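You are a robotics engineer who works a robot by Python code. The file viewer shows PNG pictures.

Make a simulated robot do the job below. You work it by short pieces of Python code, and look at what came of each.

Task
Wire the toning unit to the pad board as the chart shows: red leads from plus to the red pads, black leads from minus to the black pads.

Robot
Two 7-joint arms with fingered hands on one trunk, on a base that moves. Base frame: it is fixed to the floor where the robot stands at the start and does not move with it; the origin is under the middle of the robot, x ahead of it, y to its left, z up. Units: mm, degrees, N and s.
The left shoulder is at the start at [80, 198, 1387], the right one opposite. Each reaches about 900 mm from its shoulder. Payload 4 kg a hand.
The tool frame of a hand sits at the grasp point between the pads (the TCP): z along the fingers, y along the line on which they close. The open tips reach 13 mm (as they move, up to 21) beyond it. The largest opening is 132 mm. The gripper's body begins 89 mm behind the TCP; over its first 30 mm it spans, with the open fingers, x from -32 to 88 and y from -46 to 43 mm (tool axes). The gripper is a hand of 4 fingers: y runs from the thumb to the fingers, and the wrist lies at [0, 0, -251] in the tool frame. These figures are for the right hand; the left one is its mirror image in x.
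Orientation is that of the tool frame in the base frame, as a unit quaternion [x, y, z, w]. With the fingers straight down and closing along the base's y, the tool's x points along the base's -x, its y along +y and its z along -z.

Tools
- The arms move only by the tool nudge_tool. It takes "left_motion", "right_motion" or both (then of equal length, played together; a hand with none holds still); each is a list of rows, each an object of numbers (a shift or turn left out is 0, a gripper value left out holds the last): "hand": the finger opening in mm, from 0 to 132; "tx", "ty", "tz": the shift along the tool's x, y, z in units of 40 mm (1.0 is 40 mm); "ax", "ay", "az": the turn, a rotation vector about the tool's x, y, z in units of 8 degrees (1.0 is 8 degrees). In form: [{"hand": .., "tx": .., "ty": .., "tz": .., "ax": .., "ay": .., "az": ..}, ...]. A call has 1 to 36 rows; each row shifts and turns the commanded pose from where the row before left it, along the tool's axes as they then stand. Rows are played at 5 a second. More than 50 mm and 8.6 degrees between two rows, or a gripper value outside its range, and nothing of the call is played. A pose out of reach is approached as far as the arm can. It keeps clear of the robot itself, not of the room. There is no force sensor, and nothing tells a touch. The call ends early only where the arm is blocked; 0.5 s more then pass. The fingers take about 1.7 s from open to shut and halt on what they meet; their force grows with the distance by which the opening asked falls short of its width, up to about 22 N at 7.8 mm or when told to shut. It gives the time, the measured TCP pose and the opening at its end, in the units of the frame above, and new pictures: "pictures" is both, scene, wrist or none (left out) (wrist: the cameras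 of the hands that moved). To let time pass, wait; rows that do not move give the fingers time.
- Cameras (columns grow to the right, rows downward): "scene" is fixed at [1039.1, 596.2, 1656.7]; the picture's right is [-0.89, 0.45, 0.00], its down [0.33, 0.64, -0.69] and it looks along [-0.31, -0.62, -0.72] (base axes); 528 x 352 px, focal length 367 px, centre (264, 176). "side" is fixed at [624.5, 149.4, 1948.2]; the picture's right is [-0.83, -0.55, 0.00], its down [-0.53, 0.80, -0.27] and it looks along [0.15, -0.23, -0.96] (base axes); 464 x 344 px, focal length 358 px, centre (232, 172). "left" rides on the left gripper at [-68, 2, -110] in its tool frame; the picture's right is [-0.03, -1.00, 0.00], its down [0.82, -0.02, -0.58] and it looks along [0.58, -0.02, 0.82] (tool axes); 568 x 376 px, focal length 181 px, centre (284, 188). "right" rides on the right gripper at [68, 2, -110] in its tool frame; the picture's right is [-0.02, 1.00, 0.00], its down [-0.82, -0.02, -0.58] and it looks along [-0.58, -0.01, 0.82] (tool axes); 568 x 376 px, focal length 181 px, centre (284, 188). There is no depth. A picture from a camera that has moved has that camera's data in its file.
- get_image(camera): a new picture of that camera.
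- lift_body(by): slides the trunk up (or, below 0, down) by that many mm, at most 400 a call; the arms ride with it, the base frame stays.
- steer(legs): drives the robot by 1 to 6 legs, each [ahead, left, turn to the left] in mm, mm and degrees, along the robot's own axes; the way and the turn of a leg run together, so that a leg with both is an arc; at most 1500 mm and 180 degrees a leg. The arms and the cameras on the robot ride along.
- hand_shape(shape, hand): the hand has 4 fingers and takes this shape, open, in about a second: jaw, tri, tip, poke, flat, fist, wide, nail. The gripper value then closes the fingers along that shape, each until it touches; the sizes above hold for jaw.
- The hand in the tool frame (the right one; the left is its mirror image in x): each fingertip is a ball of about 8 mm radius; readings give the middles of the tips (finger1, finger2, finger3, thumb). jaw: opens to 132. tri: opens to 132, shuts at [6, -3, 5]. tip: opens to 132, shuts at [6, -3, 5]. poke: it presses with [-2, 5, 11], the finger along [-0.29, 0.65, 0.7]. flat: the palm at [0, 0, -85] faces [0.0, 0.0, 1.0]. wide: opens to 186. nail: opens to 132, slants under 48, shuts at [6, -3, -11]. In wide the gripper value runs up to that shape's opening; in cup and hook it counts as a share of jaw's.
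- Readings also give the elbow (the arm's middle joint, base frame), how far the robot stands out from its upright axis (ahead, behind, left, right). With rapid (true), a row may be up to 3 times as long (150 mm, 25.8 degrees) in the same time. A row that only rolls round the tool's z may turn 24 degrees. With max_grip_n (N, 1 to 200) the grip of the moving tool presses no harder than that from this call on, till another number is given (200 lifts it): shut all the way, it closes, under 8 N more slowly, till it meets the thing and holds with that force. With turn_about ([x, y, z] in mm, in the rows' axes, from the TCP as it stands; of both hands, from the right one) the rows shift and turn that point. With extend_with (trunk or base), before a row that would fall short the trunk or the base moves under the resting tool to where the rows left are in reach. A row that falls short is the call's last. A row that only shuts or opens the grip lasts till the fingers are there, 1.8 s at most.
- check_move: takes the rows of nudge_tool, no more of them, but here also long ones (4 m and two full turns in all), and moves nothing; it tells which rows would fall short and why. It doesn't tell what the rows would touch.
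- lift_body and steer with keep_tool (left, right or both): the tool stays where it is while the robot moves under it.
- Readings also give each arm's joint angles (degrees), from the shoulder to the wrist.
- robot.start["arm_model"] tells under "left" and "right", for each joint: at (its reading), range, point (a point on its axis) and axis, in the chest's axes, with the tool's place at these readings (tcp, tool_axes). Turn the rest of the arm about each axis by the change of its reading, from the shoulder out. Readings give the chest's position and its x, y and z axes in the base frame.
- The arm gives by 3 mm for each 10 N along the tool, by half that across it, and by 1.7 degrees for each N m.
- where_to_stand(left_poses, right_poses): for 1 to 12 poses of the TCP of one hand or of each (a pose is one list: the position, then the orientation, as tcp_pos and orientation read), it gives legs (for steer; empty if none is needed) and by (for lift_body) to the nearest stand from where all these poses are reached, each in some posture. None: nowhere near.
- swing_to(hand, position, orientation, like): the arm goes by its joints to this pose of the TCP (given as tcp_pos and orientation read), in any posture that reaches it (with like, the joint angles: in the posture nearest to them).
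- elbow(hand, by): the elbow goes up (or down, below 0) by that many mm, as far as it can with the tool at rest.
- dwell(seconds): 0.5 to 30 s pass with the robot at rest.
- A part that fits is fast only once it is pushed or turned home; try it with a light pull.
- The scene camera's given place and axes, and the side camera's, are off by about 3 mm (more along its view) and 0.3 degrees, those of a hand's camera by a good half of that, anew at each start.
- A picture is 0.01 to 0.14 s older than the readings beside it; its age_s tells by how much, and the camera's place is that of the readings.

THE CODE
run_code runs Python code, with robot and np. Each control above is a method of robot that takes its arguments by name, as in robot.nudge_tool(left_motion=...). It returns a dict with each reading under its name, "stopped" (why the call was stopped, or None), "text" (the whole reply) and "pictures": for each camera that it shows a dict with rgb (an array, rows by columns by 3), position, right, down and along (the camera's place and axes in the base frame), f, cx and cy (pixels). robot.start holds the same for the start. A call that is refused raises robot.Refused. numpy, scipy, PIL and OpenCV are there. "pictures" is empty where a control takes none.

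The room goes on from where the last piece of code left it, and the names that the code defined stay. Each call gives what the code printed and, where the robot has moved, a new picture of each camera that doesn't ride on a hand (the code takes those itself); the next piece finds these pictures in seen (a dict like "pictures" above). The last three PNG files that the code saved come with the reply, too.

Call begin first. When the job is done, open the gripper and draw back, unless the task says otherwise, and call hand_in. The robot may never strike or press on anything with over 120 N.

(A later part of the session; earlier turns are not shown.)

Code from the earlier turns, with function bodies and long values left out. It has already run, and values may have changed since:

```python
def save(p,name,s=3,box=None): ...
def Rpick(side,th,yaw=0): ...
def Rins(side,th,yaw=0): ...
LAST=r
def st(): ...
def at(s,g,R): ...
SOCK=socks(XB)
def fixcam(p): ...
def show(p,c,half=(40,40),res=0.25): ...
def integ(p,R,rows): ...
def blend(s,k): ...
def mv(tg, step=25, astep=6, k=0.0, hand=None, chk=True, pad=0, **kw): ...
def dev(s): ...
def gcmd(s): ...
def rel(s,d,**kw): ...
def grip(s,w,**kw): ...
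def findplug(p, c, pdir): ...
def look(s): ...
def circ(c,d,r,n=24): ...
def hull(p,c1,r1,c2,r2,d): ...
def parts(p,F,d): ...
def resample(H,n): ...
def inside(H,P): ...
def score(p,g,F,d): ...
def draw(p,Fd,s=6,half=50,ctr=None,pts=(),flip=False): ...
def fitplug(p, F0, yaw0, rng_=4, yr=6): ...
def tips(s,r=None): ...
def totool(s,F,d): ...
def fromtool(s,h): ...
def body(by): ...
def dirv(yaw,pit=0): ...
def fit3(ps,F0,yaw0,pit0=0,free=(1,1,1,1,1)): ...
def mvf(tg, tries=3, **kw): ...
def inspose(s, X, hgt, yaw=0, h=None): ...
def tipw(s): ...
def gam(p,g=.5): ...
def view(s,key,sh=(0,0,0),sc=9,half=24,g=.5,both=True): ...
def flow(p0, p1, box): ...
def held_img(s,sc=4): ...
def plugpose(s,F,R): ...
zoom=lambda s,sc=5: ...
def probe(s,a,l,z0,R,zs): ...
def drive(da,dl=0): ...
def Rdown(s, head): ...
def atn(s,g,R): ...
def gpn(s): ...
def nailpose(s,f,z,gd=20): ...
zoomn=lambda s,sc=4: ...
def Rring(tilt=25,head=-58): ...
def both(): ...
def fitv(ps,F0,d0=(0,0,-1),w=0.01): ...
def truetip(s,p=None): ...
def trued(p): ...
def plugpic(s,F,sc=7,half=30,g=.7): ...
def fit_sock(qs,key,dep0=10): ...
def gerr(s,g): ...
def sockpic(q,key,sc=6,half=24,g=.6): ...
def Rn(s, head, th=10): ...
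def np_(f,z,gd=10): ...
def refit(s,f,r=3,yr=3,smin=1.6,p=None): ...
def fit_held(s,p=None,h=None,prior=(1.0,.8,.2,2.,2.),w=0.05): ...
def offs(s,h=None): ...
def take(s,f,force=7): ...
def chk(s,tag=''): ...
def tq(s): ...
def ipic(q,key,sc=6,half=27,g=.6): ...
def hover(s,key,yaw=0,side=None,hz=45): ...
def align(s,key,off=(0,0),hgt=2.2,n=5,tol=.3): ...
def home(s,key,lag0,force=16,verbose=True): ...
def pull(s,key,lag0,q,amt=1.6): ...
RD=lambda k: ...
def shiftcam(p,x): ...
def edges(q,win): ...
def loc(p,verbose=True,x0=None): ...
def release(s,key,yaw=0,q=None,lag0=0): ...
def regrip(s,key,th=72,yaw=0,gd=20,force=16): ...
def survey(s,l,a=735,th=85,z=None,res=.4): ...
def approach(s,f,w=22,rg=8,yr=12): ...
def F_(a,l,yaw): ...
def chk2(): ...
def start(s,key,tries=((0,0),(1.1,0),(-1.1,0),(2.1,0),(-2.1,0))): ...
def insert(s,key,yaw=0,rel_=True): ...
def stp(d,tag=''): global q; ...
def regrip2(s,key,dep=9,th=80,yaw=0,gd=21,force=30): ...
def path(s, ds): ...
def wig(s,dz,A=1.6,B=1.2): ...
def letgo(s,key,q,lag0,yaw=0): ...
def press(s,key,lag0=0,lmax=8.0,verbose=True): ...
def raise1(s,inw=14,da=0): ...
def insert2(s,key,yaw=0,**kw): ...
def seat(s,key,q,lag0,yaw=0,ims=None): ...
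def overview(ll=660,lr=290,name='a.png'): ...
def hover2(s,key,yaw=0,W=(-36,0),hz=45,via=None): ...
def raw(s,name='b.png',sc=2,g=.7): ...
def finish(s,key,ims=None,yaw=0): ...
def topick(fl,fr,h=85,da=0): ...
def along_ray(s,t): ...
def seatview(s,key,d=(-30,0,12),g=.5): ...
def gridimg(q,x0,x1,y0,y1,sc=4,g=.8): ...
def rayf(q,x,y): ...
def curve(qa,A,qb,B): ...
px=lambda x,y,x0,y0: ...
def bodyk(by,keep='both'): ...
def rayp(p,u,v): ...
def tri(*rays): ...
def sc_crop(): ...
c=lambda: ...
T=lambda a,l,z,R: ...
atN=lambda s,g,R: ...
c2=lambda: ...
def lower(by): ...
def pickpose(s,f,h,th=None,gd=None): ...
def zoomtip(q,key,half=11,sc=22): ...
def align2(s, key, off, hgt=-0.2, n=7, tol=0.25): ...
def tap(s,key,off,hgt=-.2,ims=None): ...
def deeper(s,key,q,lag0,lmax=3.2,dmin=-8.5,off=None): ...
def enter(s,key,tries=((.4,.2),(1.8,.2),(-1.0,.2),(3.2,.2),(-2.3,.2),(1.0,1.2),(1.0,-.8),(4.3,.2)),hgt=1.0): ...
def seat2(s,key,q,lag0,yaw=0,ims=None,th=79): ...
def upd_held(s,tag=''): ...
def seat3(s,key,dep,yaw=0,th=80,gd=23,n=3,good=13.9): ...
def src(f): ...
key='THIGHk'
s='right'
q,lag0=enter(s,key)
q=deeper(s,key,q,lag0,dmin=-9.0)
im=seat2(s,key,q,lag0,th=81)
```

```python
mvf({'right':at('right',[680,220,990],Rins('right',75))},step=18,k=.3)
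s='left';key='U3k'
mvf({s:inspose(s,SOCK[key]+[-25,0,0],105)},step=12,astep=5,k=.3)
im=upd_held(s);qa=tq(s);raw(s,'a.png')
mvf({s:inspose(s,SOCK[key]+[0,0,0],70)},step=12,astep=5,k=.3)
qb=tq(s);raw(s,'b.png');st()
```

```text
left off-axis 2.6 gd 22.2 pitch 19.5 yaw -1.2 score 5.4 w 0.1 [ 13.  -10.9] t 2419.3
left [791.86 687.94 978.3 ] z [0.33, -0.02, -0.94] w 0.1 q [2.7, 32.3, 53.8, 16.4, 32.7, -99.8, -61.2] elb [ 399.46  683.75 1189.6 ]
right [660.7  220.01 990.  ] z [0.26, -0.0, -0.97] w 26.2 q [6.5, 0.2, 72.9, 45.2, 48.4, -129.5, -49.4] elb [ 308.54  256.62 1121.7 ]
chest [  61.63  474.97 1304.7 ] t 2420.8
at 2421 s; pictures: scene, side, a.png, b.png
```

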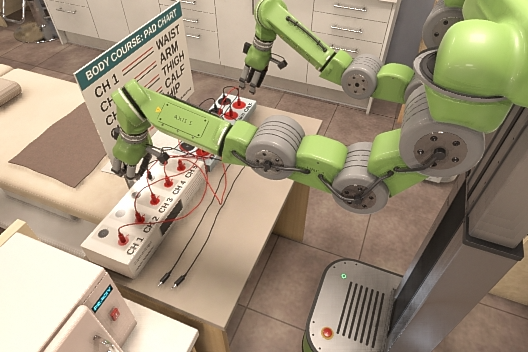

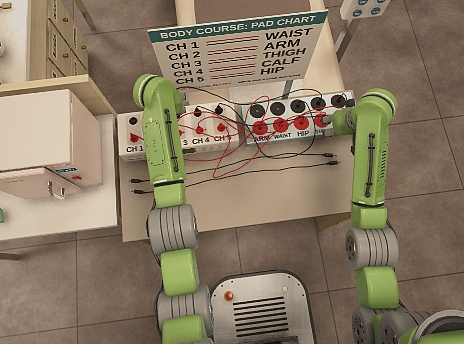

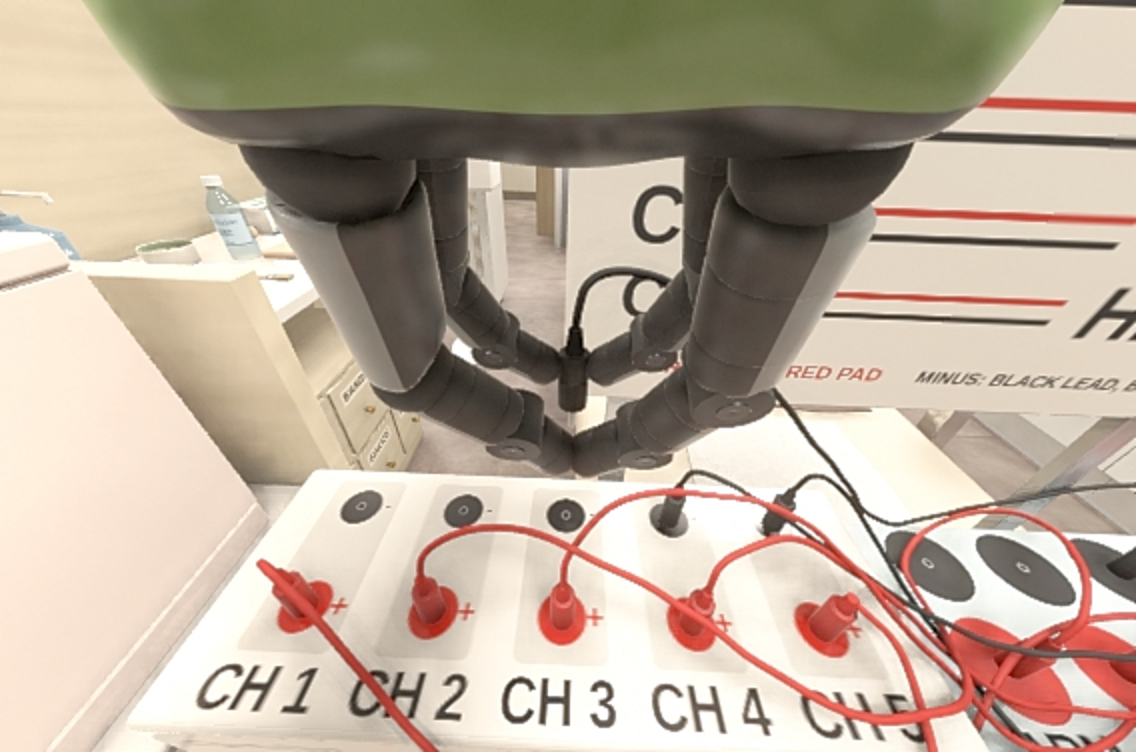

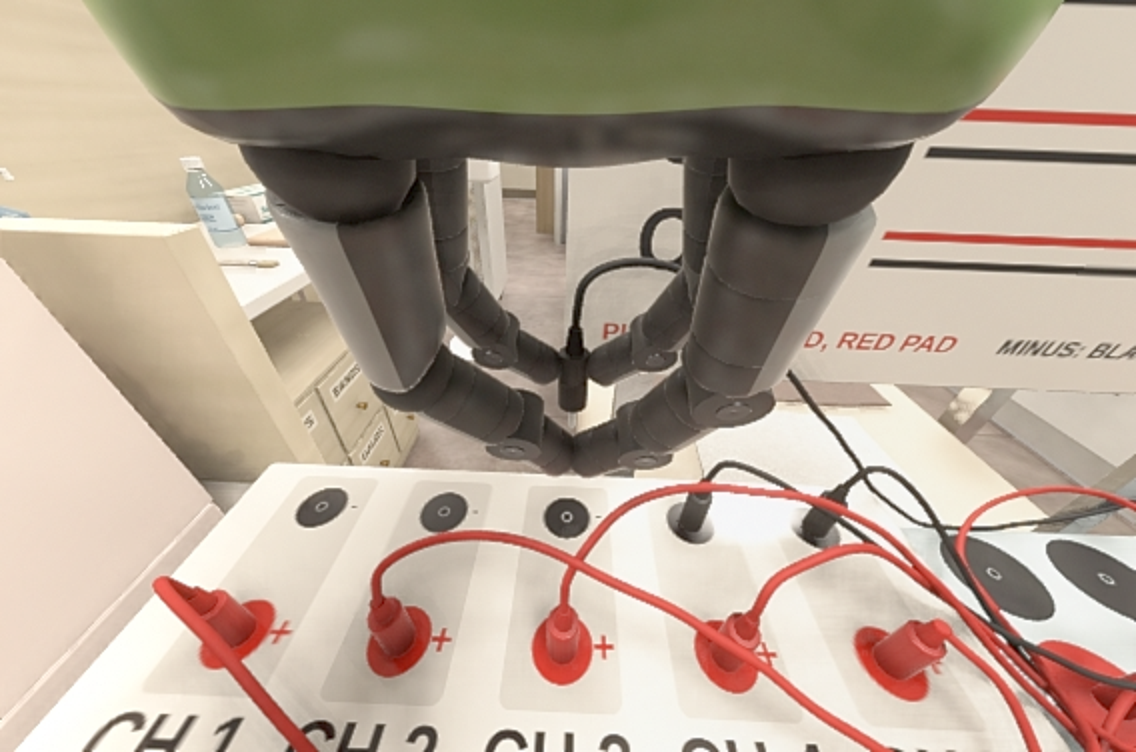

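```python
mv({s:inspose(s,SOCK[key]+[10,0,0],30)},step=9)
mv({s:inspose(s,SOCK[key]+[8,0,0],13)},step=7)
mv({s:inspose(s,SOCK[key]+[0,0,0],7)},step=4)
im=upd_held(s);raw(s)
q,lag0=enter(s,key)
q=deeper(s,key,q,lag0,dmin=-9.0)
save(ipic(q,key),'a.png',1.5);raw(s)
```

```text
left off-axis 2.7 gd 22.3 pitch 19.4 yaw -0.8 score 5.1 w 0.1 [ 13.  -10.9] t 2424.8
  aligned2 [0.29 0.17 0.99] lag [ 0.51 -1.14  0.56] 4
  in (0.4, 0.2) 0.4 0.6 0.0/0.3 | 0.2 -0.1 -0.8/0.8 | -0.0 -0.2 -2.5/0.4 | 0.2 0.4 -3.1/1.1 | -0.1 0.1 -4.4/1.1
  in hand now off-axis 3.6 gd 22.4 pitch 17.3 yaw -0.5 [ 1.  -0.  -0.  -0.3  2.1]
  deeper -5.1/1.6/g24 | -5.5/2.4/g24 | -6.3/2.8/g24 | -6.7/3.5/g24
at 2432 s; pictures: scene, side, a.png, b.png
```

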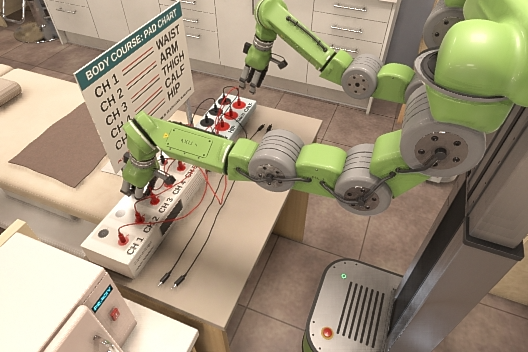

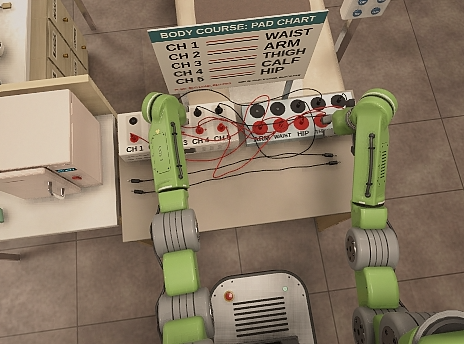

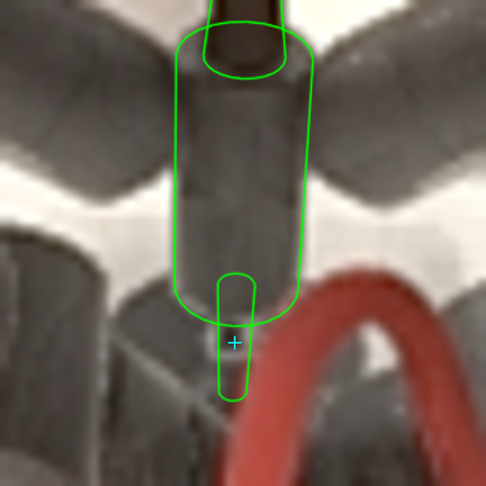

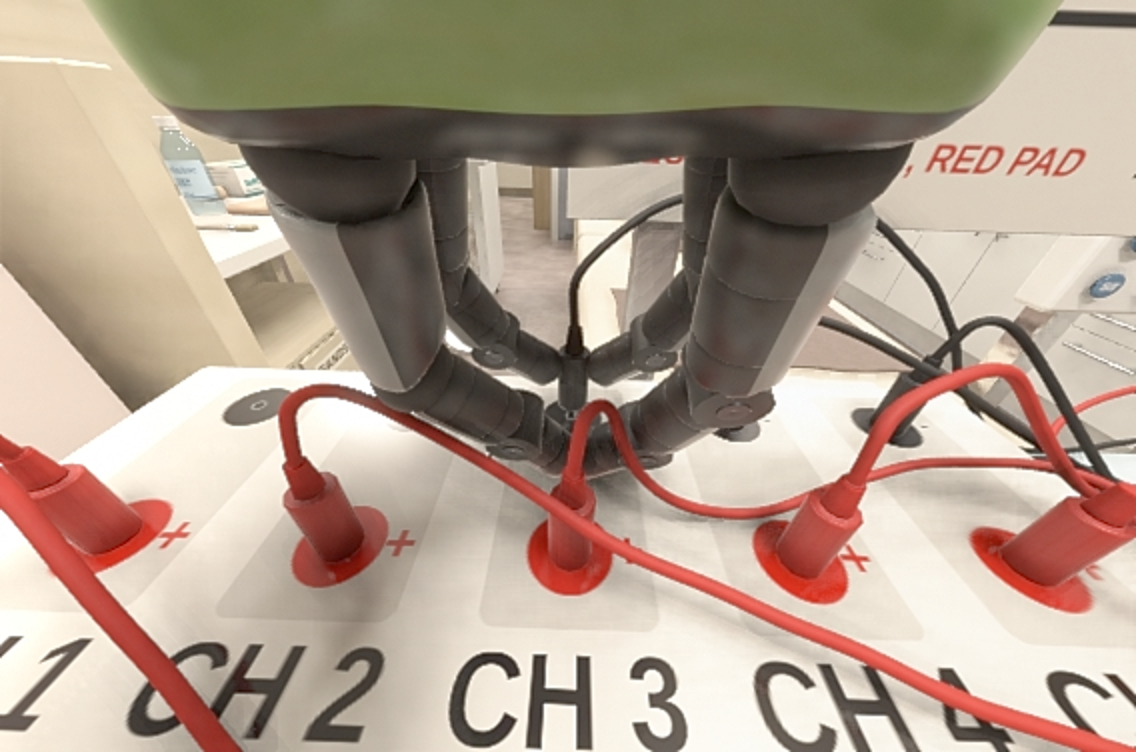

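```python
im=seat2(s,key,q,lag0,th=81);save(im,'a.png',1.2);raw(s);st()
```

```text
seat U3k [ 3.77 -1.69 -5.39] [ 4.53 -1.83 -3.06]
Traceback (most recent call last):
  File "code226", line 1, in <module>
    im=seat2(s,key,q,lag0,th=81);save(im,'a.png',1.2);raw(s);st()
  File "code196", line 12, in seat2
    if not 4.5<dep<11.5: save(im,'a.png',1.5);raise RuntimeError('look at seat (est %.1f)'%est)
                                              ^^^^^^^^^^^^^^^^^^^^^^^^^^^^^^^^^^^^^^^^^^^^^^^^^
RuntimeError: look at seat (est 6.7)
at 2437 s; pictures: scene, side, a.png
```

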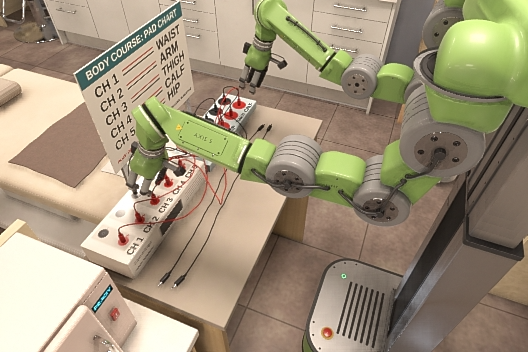

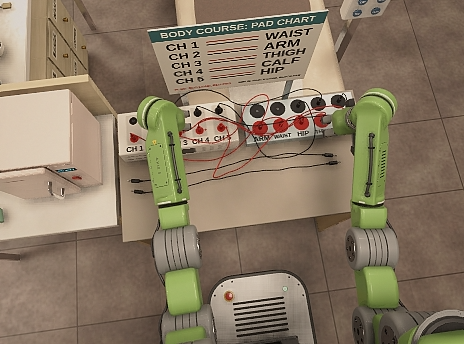

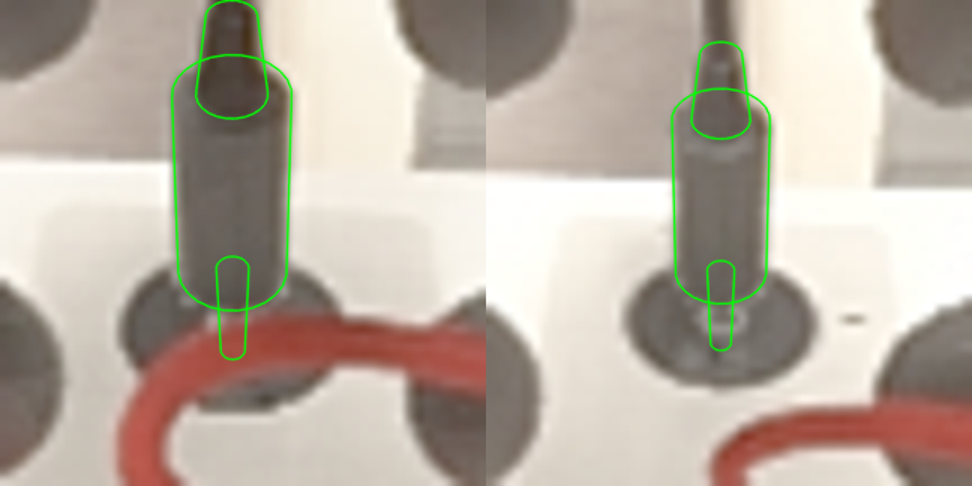

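```python
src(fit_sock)
q,lag0=regrip2(s,key,5.5,th=80,gd=20,force=12)
print(q['tip']-SOCK[key],q['lag'],LAST[s+'_fingertips'][1:3])
log=[]
for i in range(6):
    L=q['lag'][2]-lag0
    if L<2.0: rel(s,[0,0,-1.5])
    else: wig(s,1.0,A=1.0,B=.8)
    q=tq(s);e=q['tip']-SOCK[key];L=q['lag'][2]-lag0;ft=np.array(LAST[s+'_fingertips']);gap=abs(ft[1,1]-ft[2,1])
    log.append('%.1f/%.1f/x%.1f/g%.0f'%(e[2],L,e[0],gap))
    if e[2]<-9.5 or L>4.5 or gap<19: break
print(log);save(ipic(q,key),'a.png',1.5);raw(s)
```

```text
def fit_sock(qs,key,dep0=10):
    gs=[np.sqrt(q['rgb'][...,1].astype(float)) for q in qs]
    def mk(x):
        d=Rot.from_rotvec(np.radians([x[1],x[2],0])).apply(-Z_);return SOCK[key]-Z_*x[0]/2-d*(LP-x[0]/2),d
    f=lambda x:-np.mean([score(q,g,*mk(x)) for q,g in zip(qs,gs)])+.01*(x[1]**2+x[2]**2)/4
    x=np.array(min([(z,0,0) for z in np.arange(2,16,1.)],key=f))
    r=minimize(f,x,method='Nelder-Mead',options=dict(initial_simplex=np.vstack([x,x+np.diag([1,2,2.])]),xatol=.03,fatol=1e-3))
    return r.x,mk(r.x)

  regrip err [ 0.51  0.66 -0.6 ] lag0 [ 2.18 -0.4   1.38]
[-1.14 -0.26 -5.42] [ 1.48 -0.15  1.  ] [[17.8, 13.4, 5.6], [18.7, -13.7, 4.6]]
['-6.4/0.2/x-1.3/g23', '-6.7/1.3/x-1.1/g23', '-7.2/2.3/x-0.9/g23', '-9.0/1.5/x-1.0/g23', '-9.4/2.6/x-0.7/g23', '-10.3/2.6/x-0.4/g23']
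at 2451 s; pictures: scene, side, a.png, b.png
```

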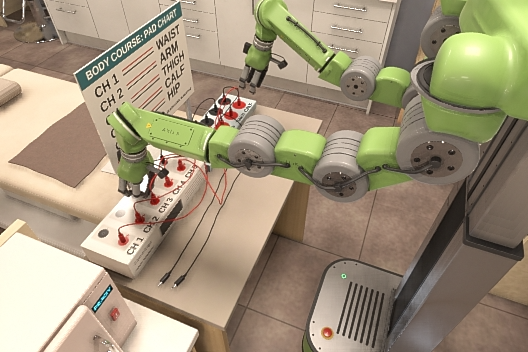

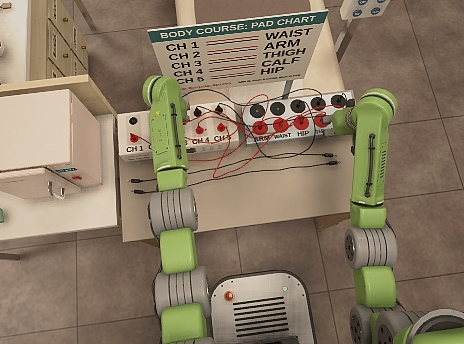

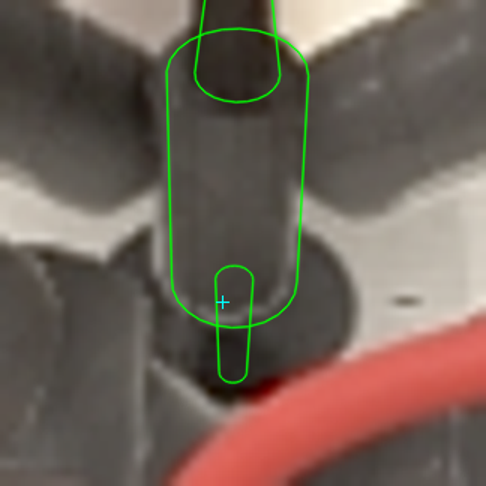

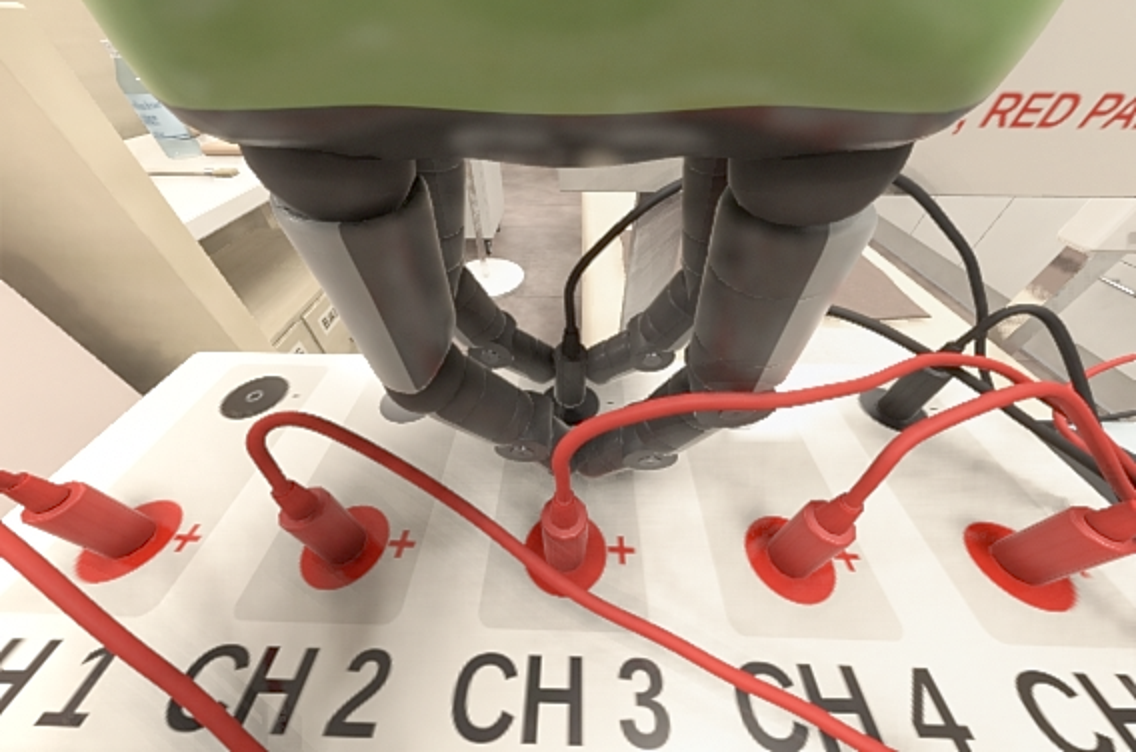

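```python
im,dep=letgo(s,key,q,lag0)
i2=seat3(s,key,float(np.clip(dep,8,11)),th=81)
save(np.hstack([im,i2]),'a.png',1.2);raw(s);st()
```

```text
seat U3k [ 6.94  0.15 -3.51] [ 6.27  0.1  -4.57]
  regrip err [0.41 0.16 0.2 ] lag0 [ 1.39 -0.03  1.27]
  press p -9.2/0.7/x-0.1 | p -9.5/2.5/x0.3 | p -10.2/3.2/x1.0 | w -10.8/3.8/x1.1 | w -11.3/4.5/x1.1 | w -11.9/5.3/x1.8 | w -12.2/6.2/x1.3 | w -14.3/5.2/x2.2 | w -15.6/5.2/x1.4 | w -16.5/5.6/x2.4 | w -16.8/6.2/x2.8 | w -17.1/6.8/x2.9
  seat U3k [13.77  0.17 -1.08] [14.08  0.14 -0.45]
U3k depth 13.9
left [745.63 688.11 968.4 ] z [0.16, 0.0, -0.99] w 25.6 q [2.2, 31.7, 55.5, 15.6, 38.0, -114.5, -54.0] elb [ 396.61  676.95 1186.7 ]
right [660.17 220.47 990.3 ] z [0.26, -0.0, -0.97] w 26.2 q [6.5, 0.3, 73.8, 44.3, 48.6, -129.8, -49.2] elb [ 308.28  254.34 1121.9 ]
chest [  62.23  473.53 1300.  ] t 2485.2
at 2485 s; pictures: scene, side, a.png, b.png
```

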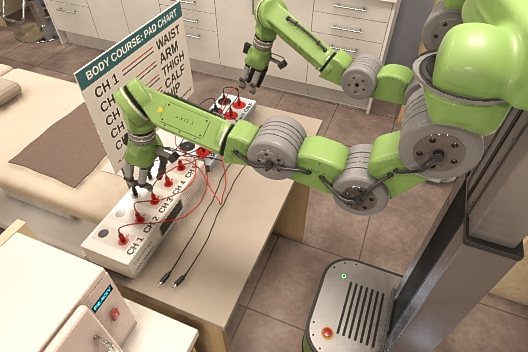

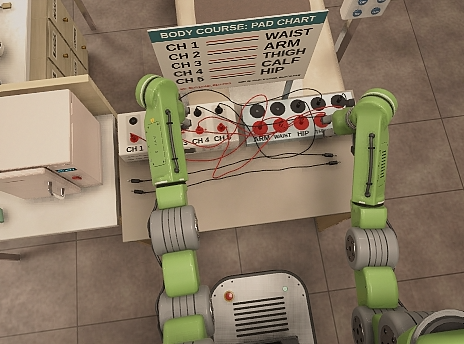

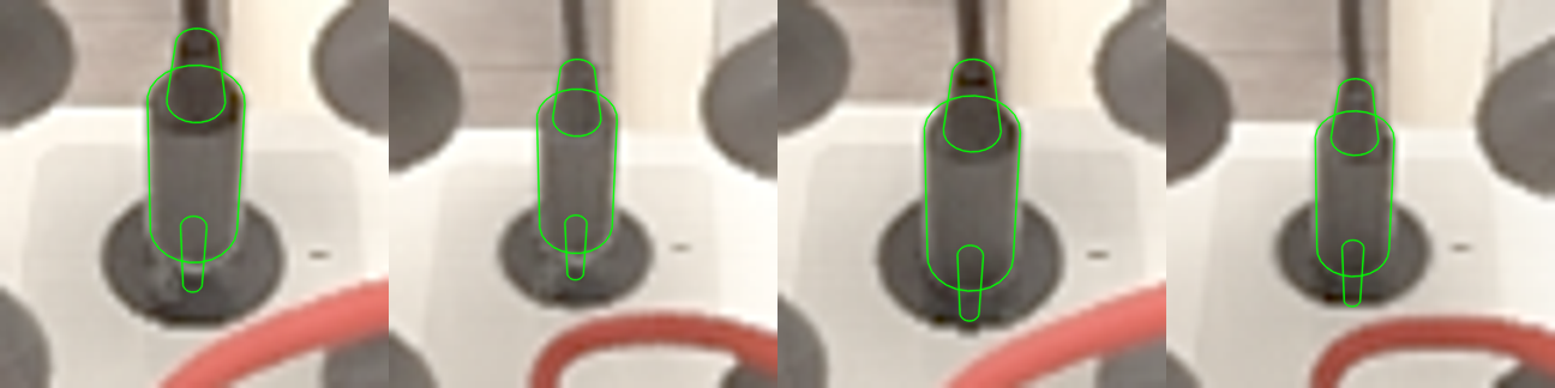

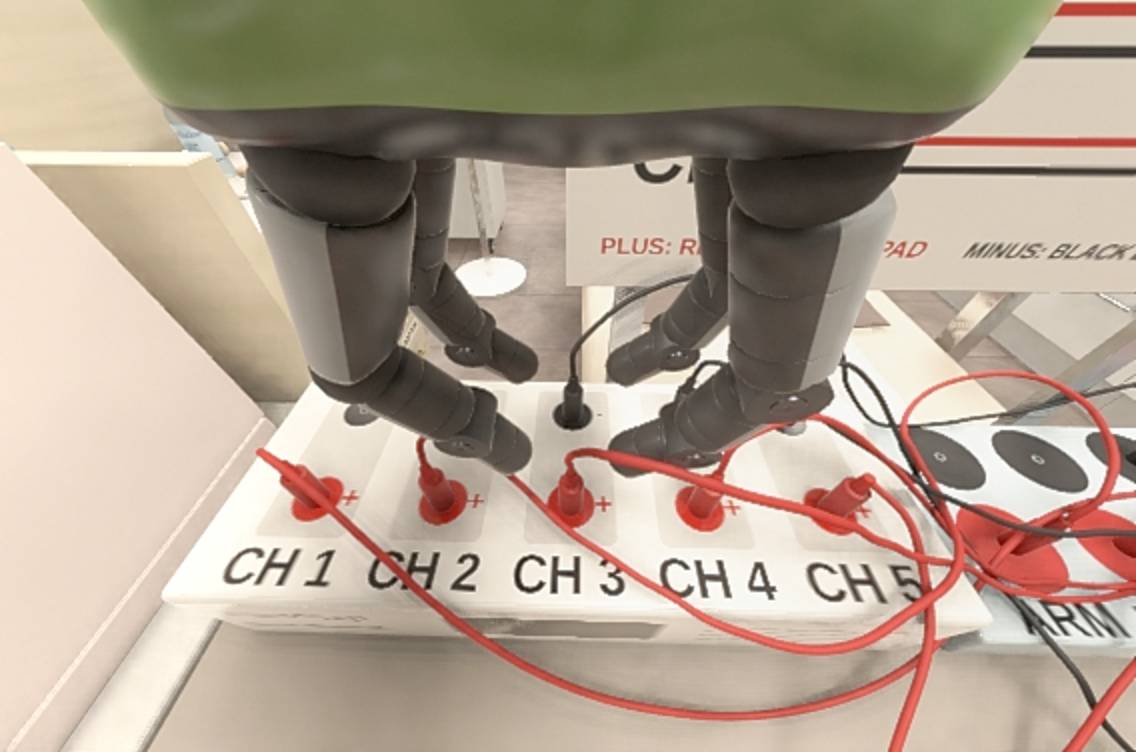

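```python
rel('left',[8,0,50],step=10)
mvf({'left':at('left',[640,700,1010],Rins('left',72)),'right':at('right',[640,260,985],Rins('right',72))},step=20,k=.3,hand=60)
pl=look('left');pr=look('right')
save(show(pl,(640,690,802),(90,260),0.5),'a.png',1.3)
save(show(pr,(640,300,802),(90,260),0.5),'b.png',1.3)
save(np.hstack([gam(pl,.8)['rgb'][::-1,::-1][120:],gam(pr,.8)['rgb'][::-1,::-1][120:]]),'c.png',1.7)
st()
```

```text
left [ 621.51  700.34 1009.7 ] z [0.31, -0.0, -0.95] w 59.4 q [4.8, -17.2, 92.5, 45.7, 47.8, -128.8, -47.6] elb [ 258.84  682.63 1123.9 ]
right [621.46 260.22 984.7 ] z [0.31, 0.0, -0.95] w 59.1 q [1.9, -17.3, 86.5, 50.2, 45.6, -126.5, -47.2] elb [ 257.88  273.64 1104.6 ]
chest [  60.68  474.34 1292.4 ] t 2488.9
at 2489 s; pictures: scene, side, a.png, b.png, c.png
```

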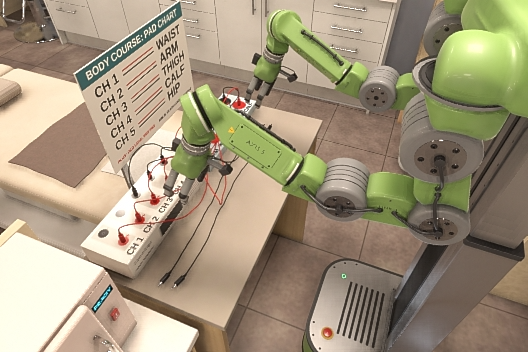

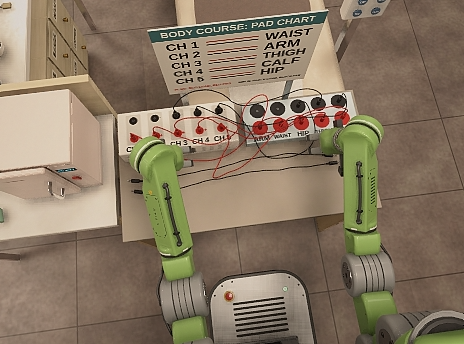

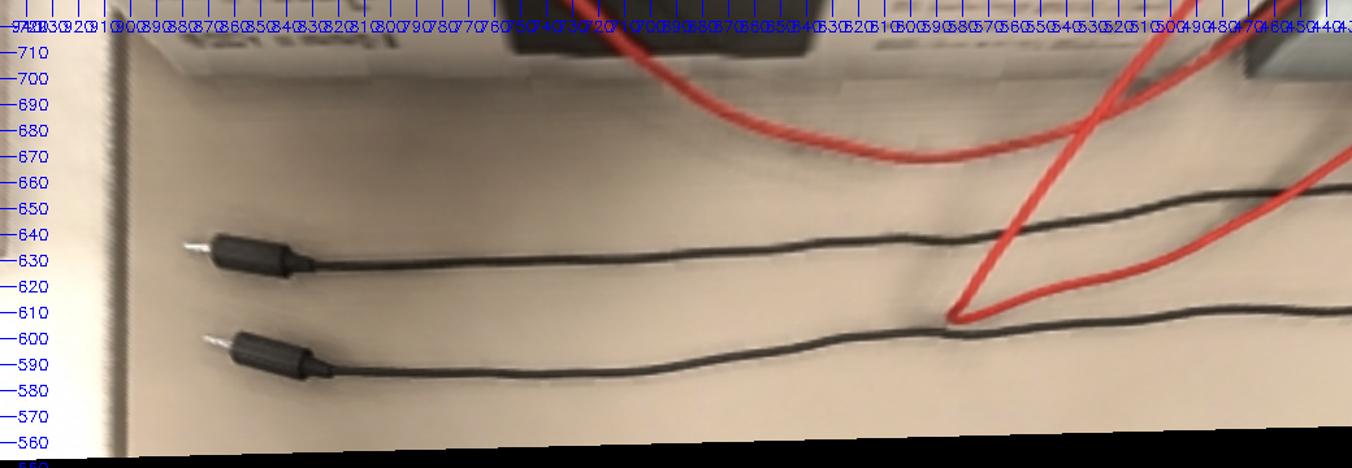

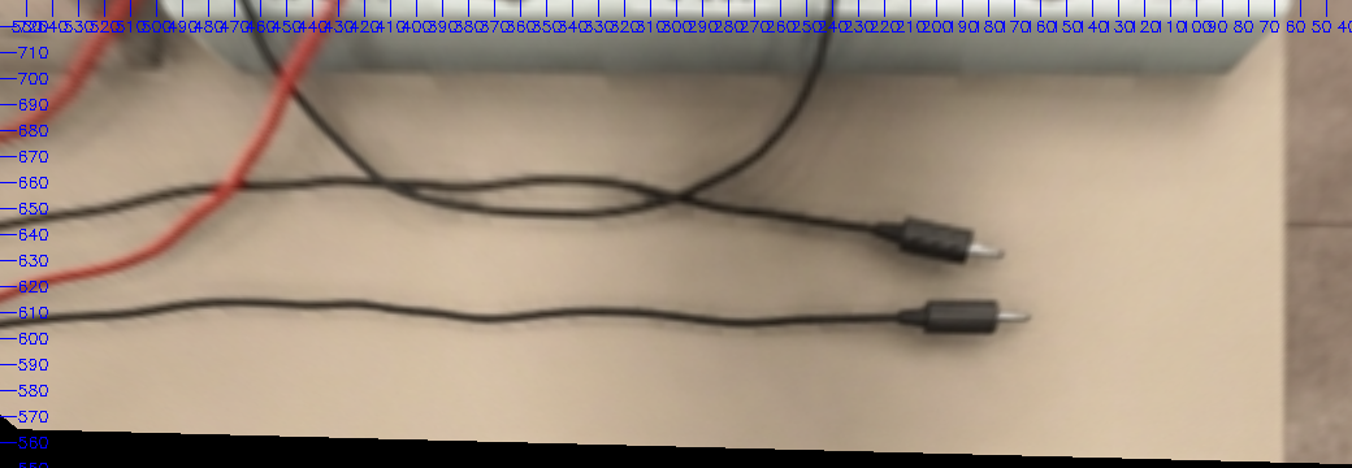

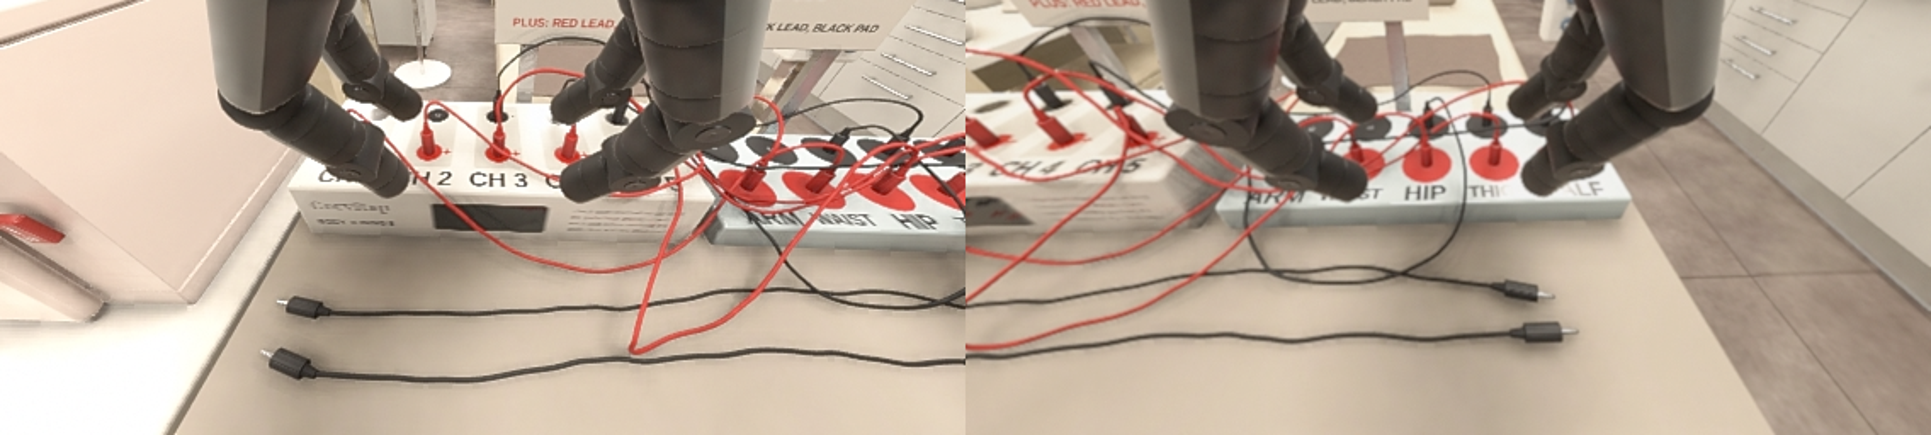

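```python
fl=F_(597,858,77)
mvf({'left':pickpose('left',fl,85,th=55)},step=20,astep=6,k=.3,hand=18)
pl=look('left');save(show(pl,(605,840,804),(60,70),0.25),'b.png',1)
fl,p=approach('left',fl,w=18,rg=8)
save(draw(gam(p,.7),[fl[:2]],5,70,pts=tips('left')),'a.png',1);st()
```

```text
fit [596.05 855.19] 75.6 score 4.6 dev [0.29 0.92 1.06]
  fit [596.06 855.17] 75.2 score 4.7 dev [ 0.41 -0.18  0.14]
left [590.54 835.12 839.9 ] z [0.24, 0.92, -0.31] w 18.4 q [-9.2, -5.9, 38.6, 45.4, -43.1, -98.2, -139.8] elb [ 240.64  653.   1019.4 ]
right [619.94 260.61 986.  ] z [0.31, 0.0, -0.95] w 59.1 q [1.8, -18.8, 86.6, 49.4, 43.4, -122.8, -49.4] elb [ 252.71  270.44 1116.6 ]
chest [  61.51  473.62 1306.2 ] t 2496.4
at 2496 s; pictures: scene, side, b.png, a.png
```

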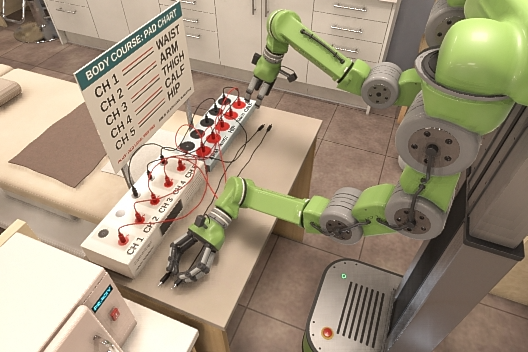

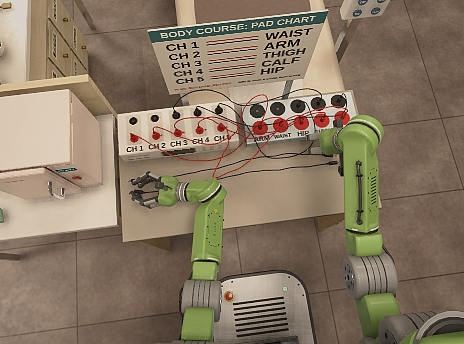

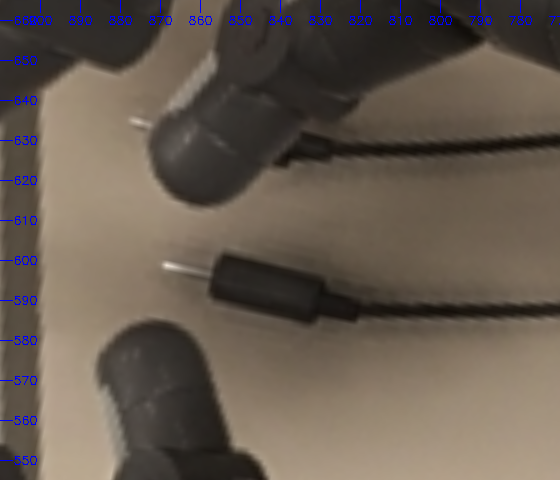

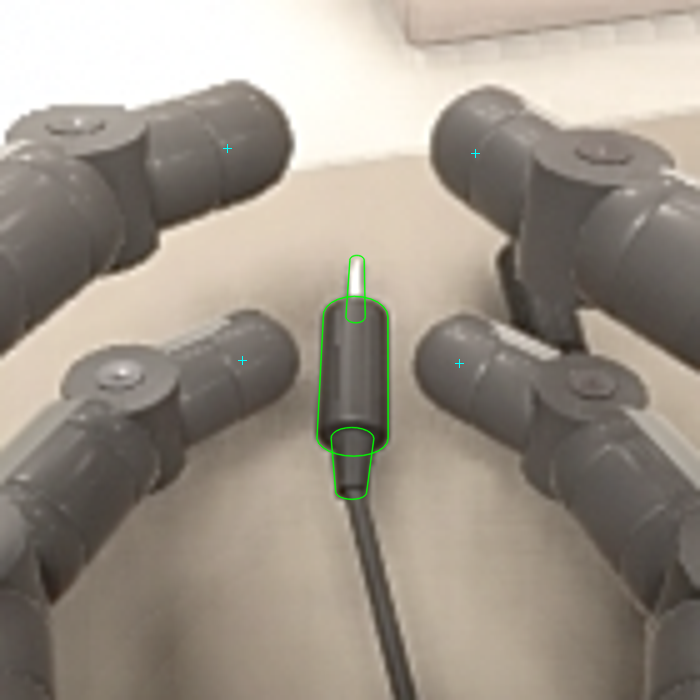

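```python
s='left'
for h in (7,4,2):
    mv({s:pickpose(s,fl,h)},step=3);print(h,dev(s)[:3])
fl,p=refit(s,fl,2,3)
save(draw(gam(p,.7),[fl[:2]],5,70,pts=tips('left')),'a.png',1)
```

```text
7 [-0.43 -0.42 -0.66]
4 [-0.29 -0.41 -0.76]
2 [-0.12  1.3   0.44]
  fit [596.06 855.34] 75.4 score 4.3 dev [-0.12  1.3   0.44]
at 2498 s; pictures: scene, side, a.png
```

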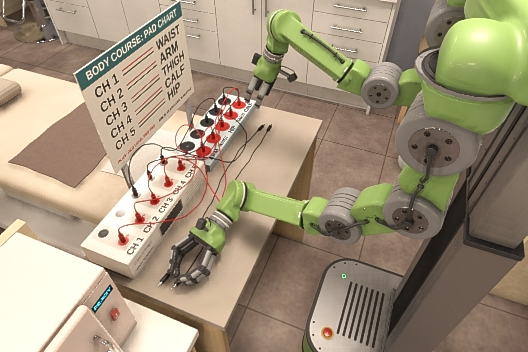

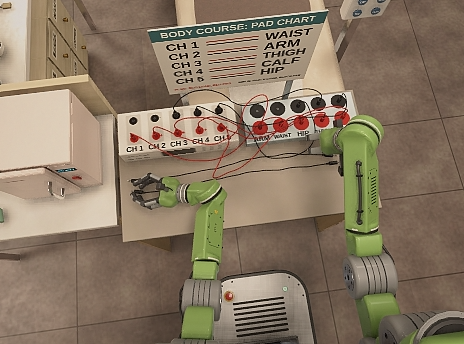

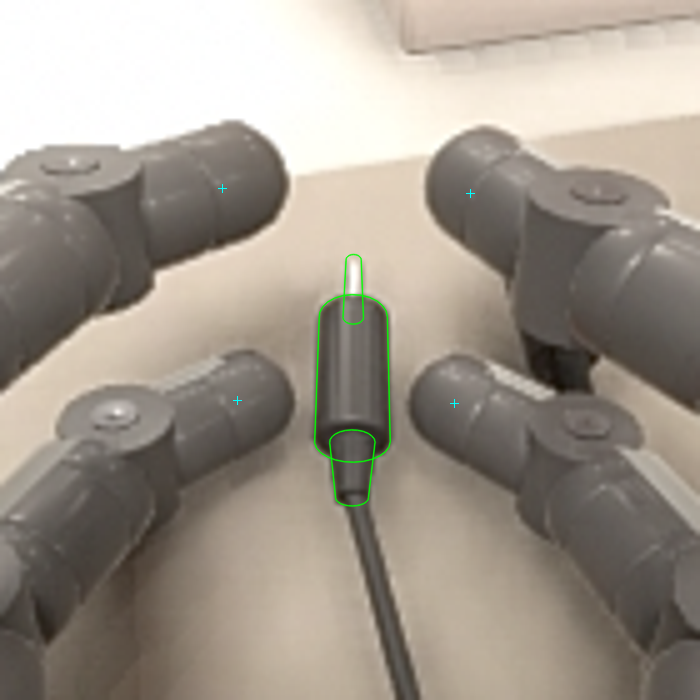

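```python
im=take('left',fl);save(im,'a.png',1)
```

```text
fit [596.48 855.38] 75.5 score 4.1 dev [ 0.16 -0.23 -0.36]
  fit [597.26 855.09] 74.6 score 4.4 dev [0.3  1.49 0.74]
  l shift -0.08
  grip 0.7 [[17.9, 12.8, 4.7], [17.0, -12.2, 5.0]]
  before off-axis 2.6 gd 21.4 pitch 18.0 yaw -0.9 
  after  off-axis 3.4 gd 21.2 pitch 19.4 yaw 1.1 3.4 [[17.9, 12.8, 4.7], [17.0, -12.2, 5.0]]
at 2503 s; pictures: scene, side, a.png
```

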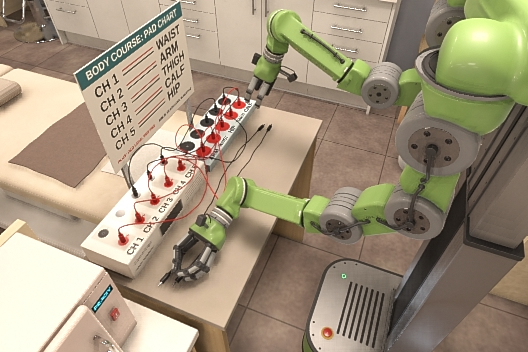

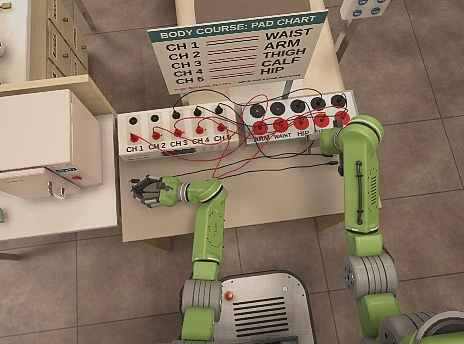

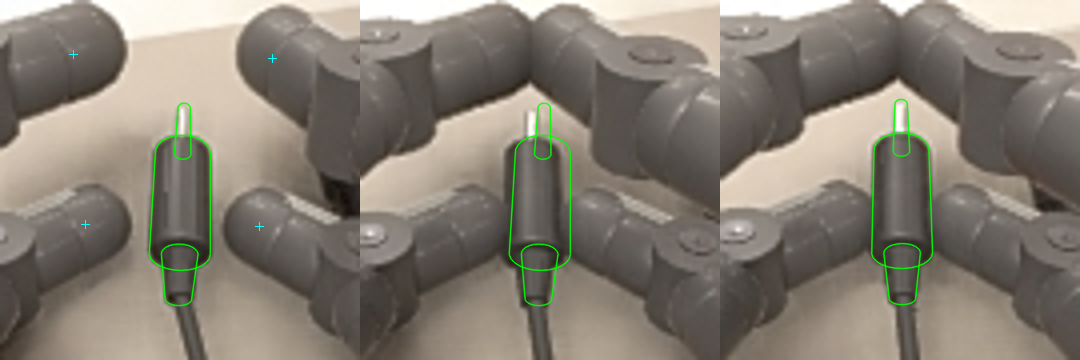

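```python
mvf({'left':at('left',[545,835,850],Rpick('left',55,-5))},step=12,astep=4,k=.3)
im=upd_held('left');st()
drive(-60)
mvf({'left':at('left',[470,850,872],Rpick('left',45,0))},step=10,astep=4,k=.3)
im=upd_held('left');st()
mvf({'right':at('right',[610,260,985],Rins('right',72))},step=20,k=.3)
pr=look('right');save(show(pr,(620,300,802),(90,200),0.5),'b.png',1.3);save(im,'a.png',1)
```

```text
left off-axis 3.3 gd 21.2 pitch 19.7 yaw 1.1 score 3.7 w 0.4 [ 12.8 -12.2] t 2504.8
left [545.15 841.58 866.1 ] z [0.08, 0.82, -0.57] w 0.4 q [-4.8, -16.5, 52.6, 57.0, -18.6, -111.8, -146.0] elb [ 220.59  660.89 1031.  ]
right [619.51 260.72 986.3 ] z [0.31, 0.0, -0.95] w 59.1 q [1.8, -18.7, 86.5, 49.3, 43.4, -122.8, -49.4] elb [ 252.71  270.44 1116.6 ]
chest [  60.86  473.79 1306.2 ] t 2504.8
chest [  -4.59  473.18 1306.3 ] [357.5, 316.4, -49.2]
left off-axis 3.1 gd 21.1 pitch 20.3 yaw 1.2 score 4.3 w 0.4 [ 12.8 -12.2] t 2508.3
left [471.19 859.24 886.4 ] z [-0.0, 0.71, -0.7] w 0.4 q [1.7, -17.8, 58.8, 59.5, -5.3, -119.0, -148.2] elb [ 163.8   671.17 1043.7 ]
right [557.41 260.77 985.4 ] z [0.31, 0.0, -0.95] w 59.1 q [1.8, -18.7, 86.5, 49.4, 43.4, -122.8, -49.4] elb [ 191.08  273.01 1120.2 ]
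chest [  -1.16  473.77 1306.9 ] t 2508.3
at 2509 s; pictures: scene, side, b.png, a.png
```

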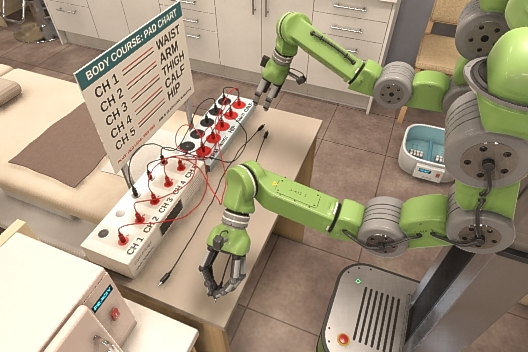

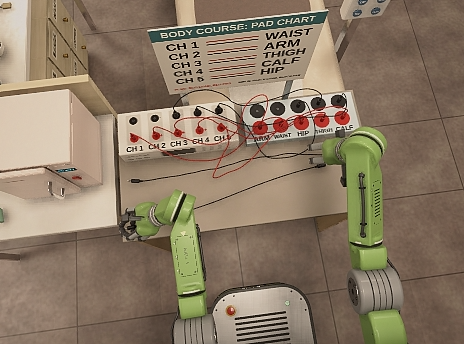

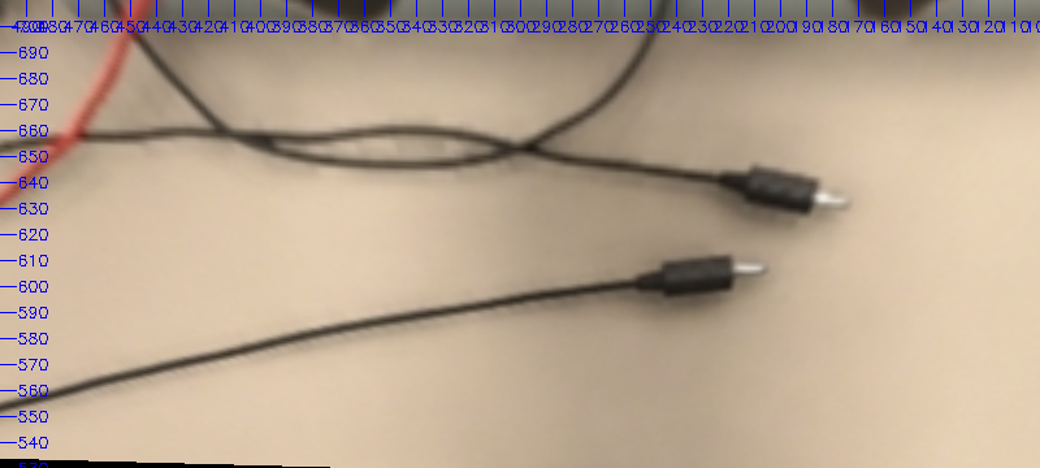

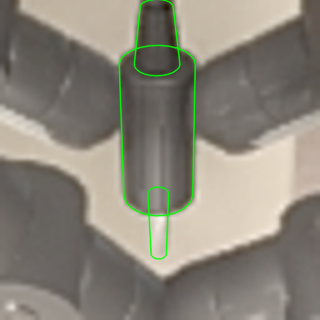

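```python
drive(60)
g=gcmd('left');mvf({'left':at('left',[g[0],g[1]-10,872],Rpick('left',38,0))},step=10,astep=4,k=.3)
im=upd_held('left')
fr=F_(606,219,-83)
mvf({'right':pickpose('right',fr,85,th=55)},step=20,astep=6,k=.3,hand=18)
pr=look('right');save(show(pr,(610,240,804),(60,70),0.25),'b.png',1)
fr,p=approach('right',fr,w=18,rg=10)
save(draw(gam(p,.7),[fr[:2]],5,70,pts=tips('right')),'a.png',1);st()
```

```text
chest [  61.48  472.98 1306.4 ] [393.1, 268.0, -49.3]
left off-axis 3.2 gd 21.2 pitch 19.7 yaw 1.0 score 3.9 w 0.4 [ 12.8 -12.2] t 2512.1
  fit [603.59 219.16] -83.2 score 3.5 dev [-0.21 -0.16 -0.08]
  fit [603.58 220.09] -83.6 score 3.4 dev [-0.14  0.33  0.08]
left [530.88 850.93 887.1 ] z [0.0, 0.62, -0.79] w 0.4 q [3.9, -19.1, 62.1, 60.5, 3.4, -121.9, -149.0] elb [ 222.9   677.57 1053.7 ]
right [601.51 240.32 839.8 ] z [0.12, -0.94, -0.31] w 18.8 q [-25.1, 20.7, 27.2, 20.9, -23.9, -123.0, -111.1] elb [ 325.02  360.63 1064.7 ]
chest [  59.05  474.3  1306.1 ] t 2519.8
at 2520 s; pictures: scene, side, b.png, a.png
```

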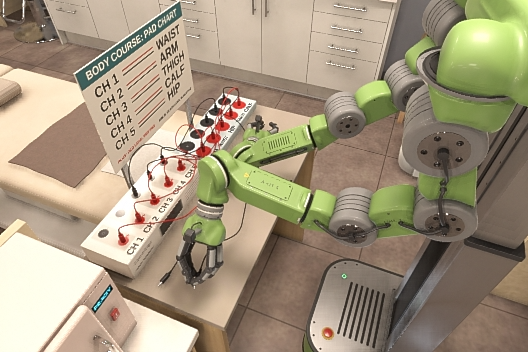

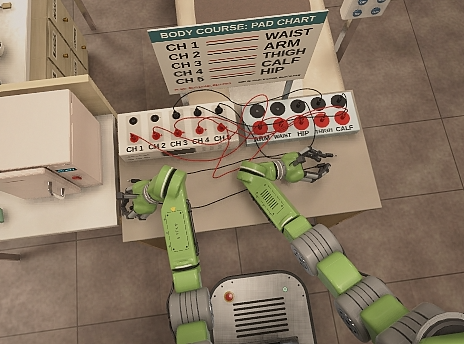

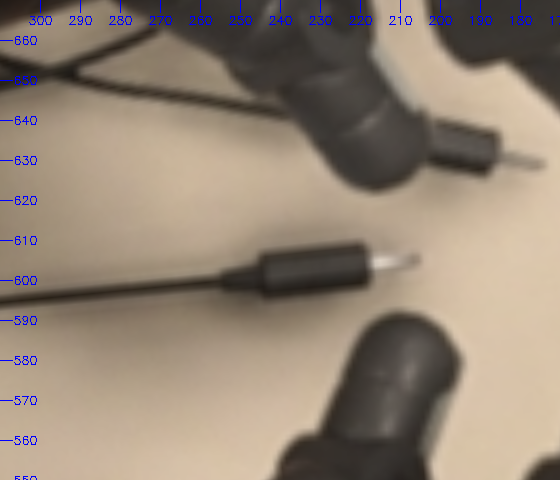

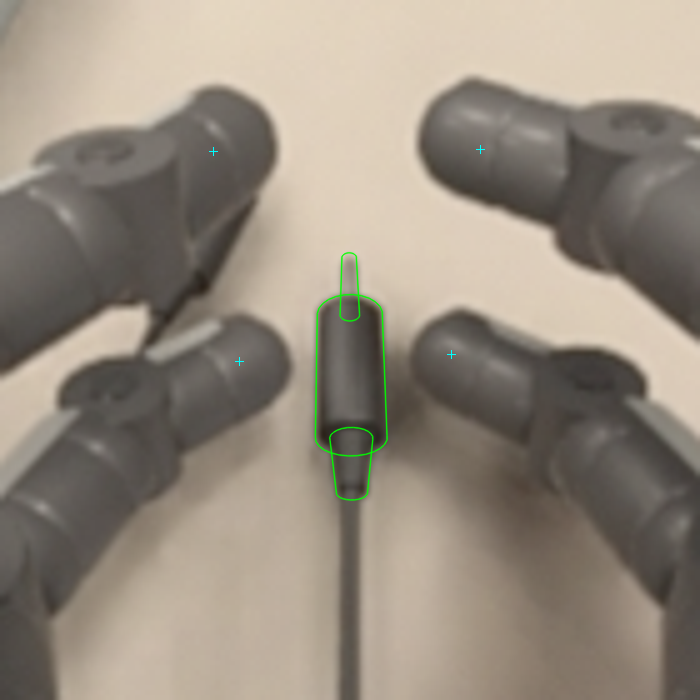

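```python
im=take('right',fr);save(im,'a.png',1)
raise1('right',inw=14,da=-30)
i2=upd_held('right');save(i2,'b.png',1);st()
```

```text
fit [603.89 219.76] -83.7 score 3.2 dev [-0.69 -0.63  0.24]
  fit [604.11 219.25] -83.4 score 3.3 dev [ 0.26 -0.5   0.74]
  l shift 0.53
  grip 0.1 [[-17.9, 12.8, 5.6], [-17.9, -12.9, 5.0]]
  before off-axis 2.6 gd 22.0 pitch 18.0 yaw -0.3 
  after  off-axis 3.1 gd 22.1 pitch 17.2 yaw -0.2 3.2 [[-17.8, 12.1, 5.1], [-17.8, -11.3, 3.4]]
right off-axis 3.0 gd 22.1 pitch 18.0 yaw -0.2 score 3.3 w 1.0 [ 12.1 -11.3] t 2526.7
left [530.4  850.83 887.8 ] z [0.0, 0.62, -0.79] w 0.4 q [3.9, -19.0, 62.1, 60.4, 3.4, -121.9, -149.0] elb [ 222.9   677.57 1053.7 ]
right [571.75 244.2  885.8 ] z [0.0, -0.58, -0.82] w 1.0 q [-15.1, -6.7, 64.2, 41.7, 14.2, -134.0, -123.4] elb [ 273.07  310.78 1081.  ]
chest [  58.92  474.15 1307.5 ] t 2526.7
at 2527 s; pictures: scene, side, a.png, b.png
```

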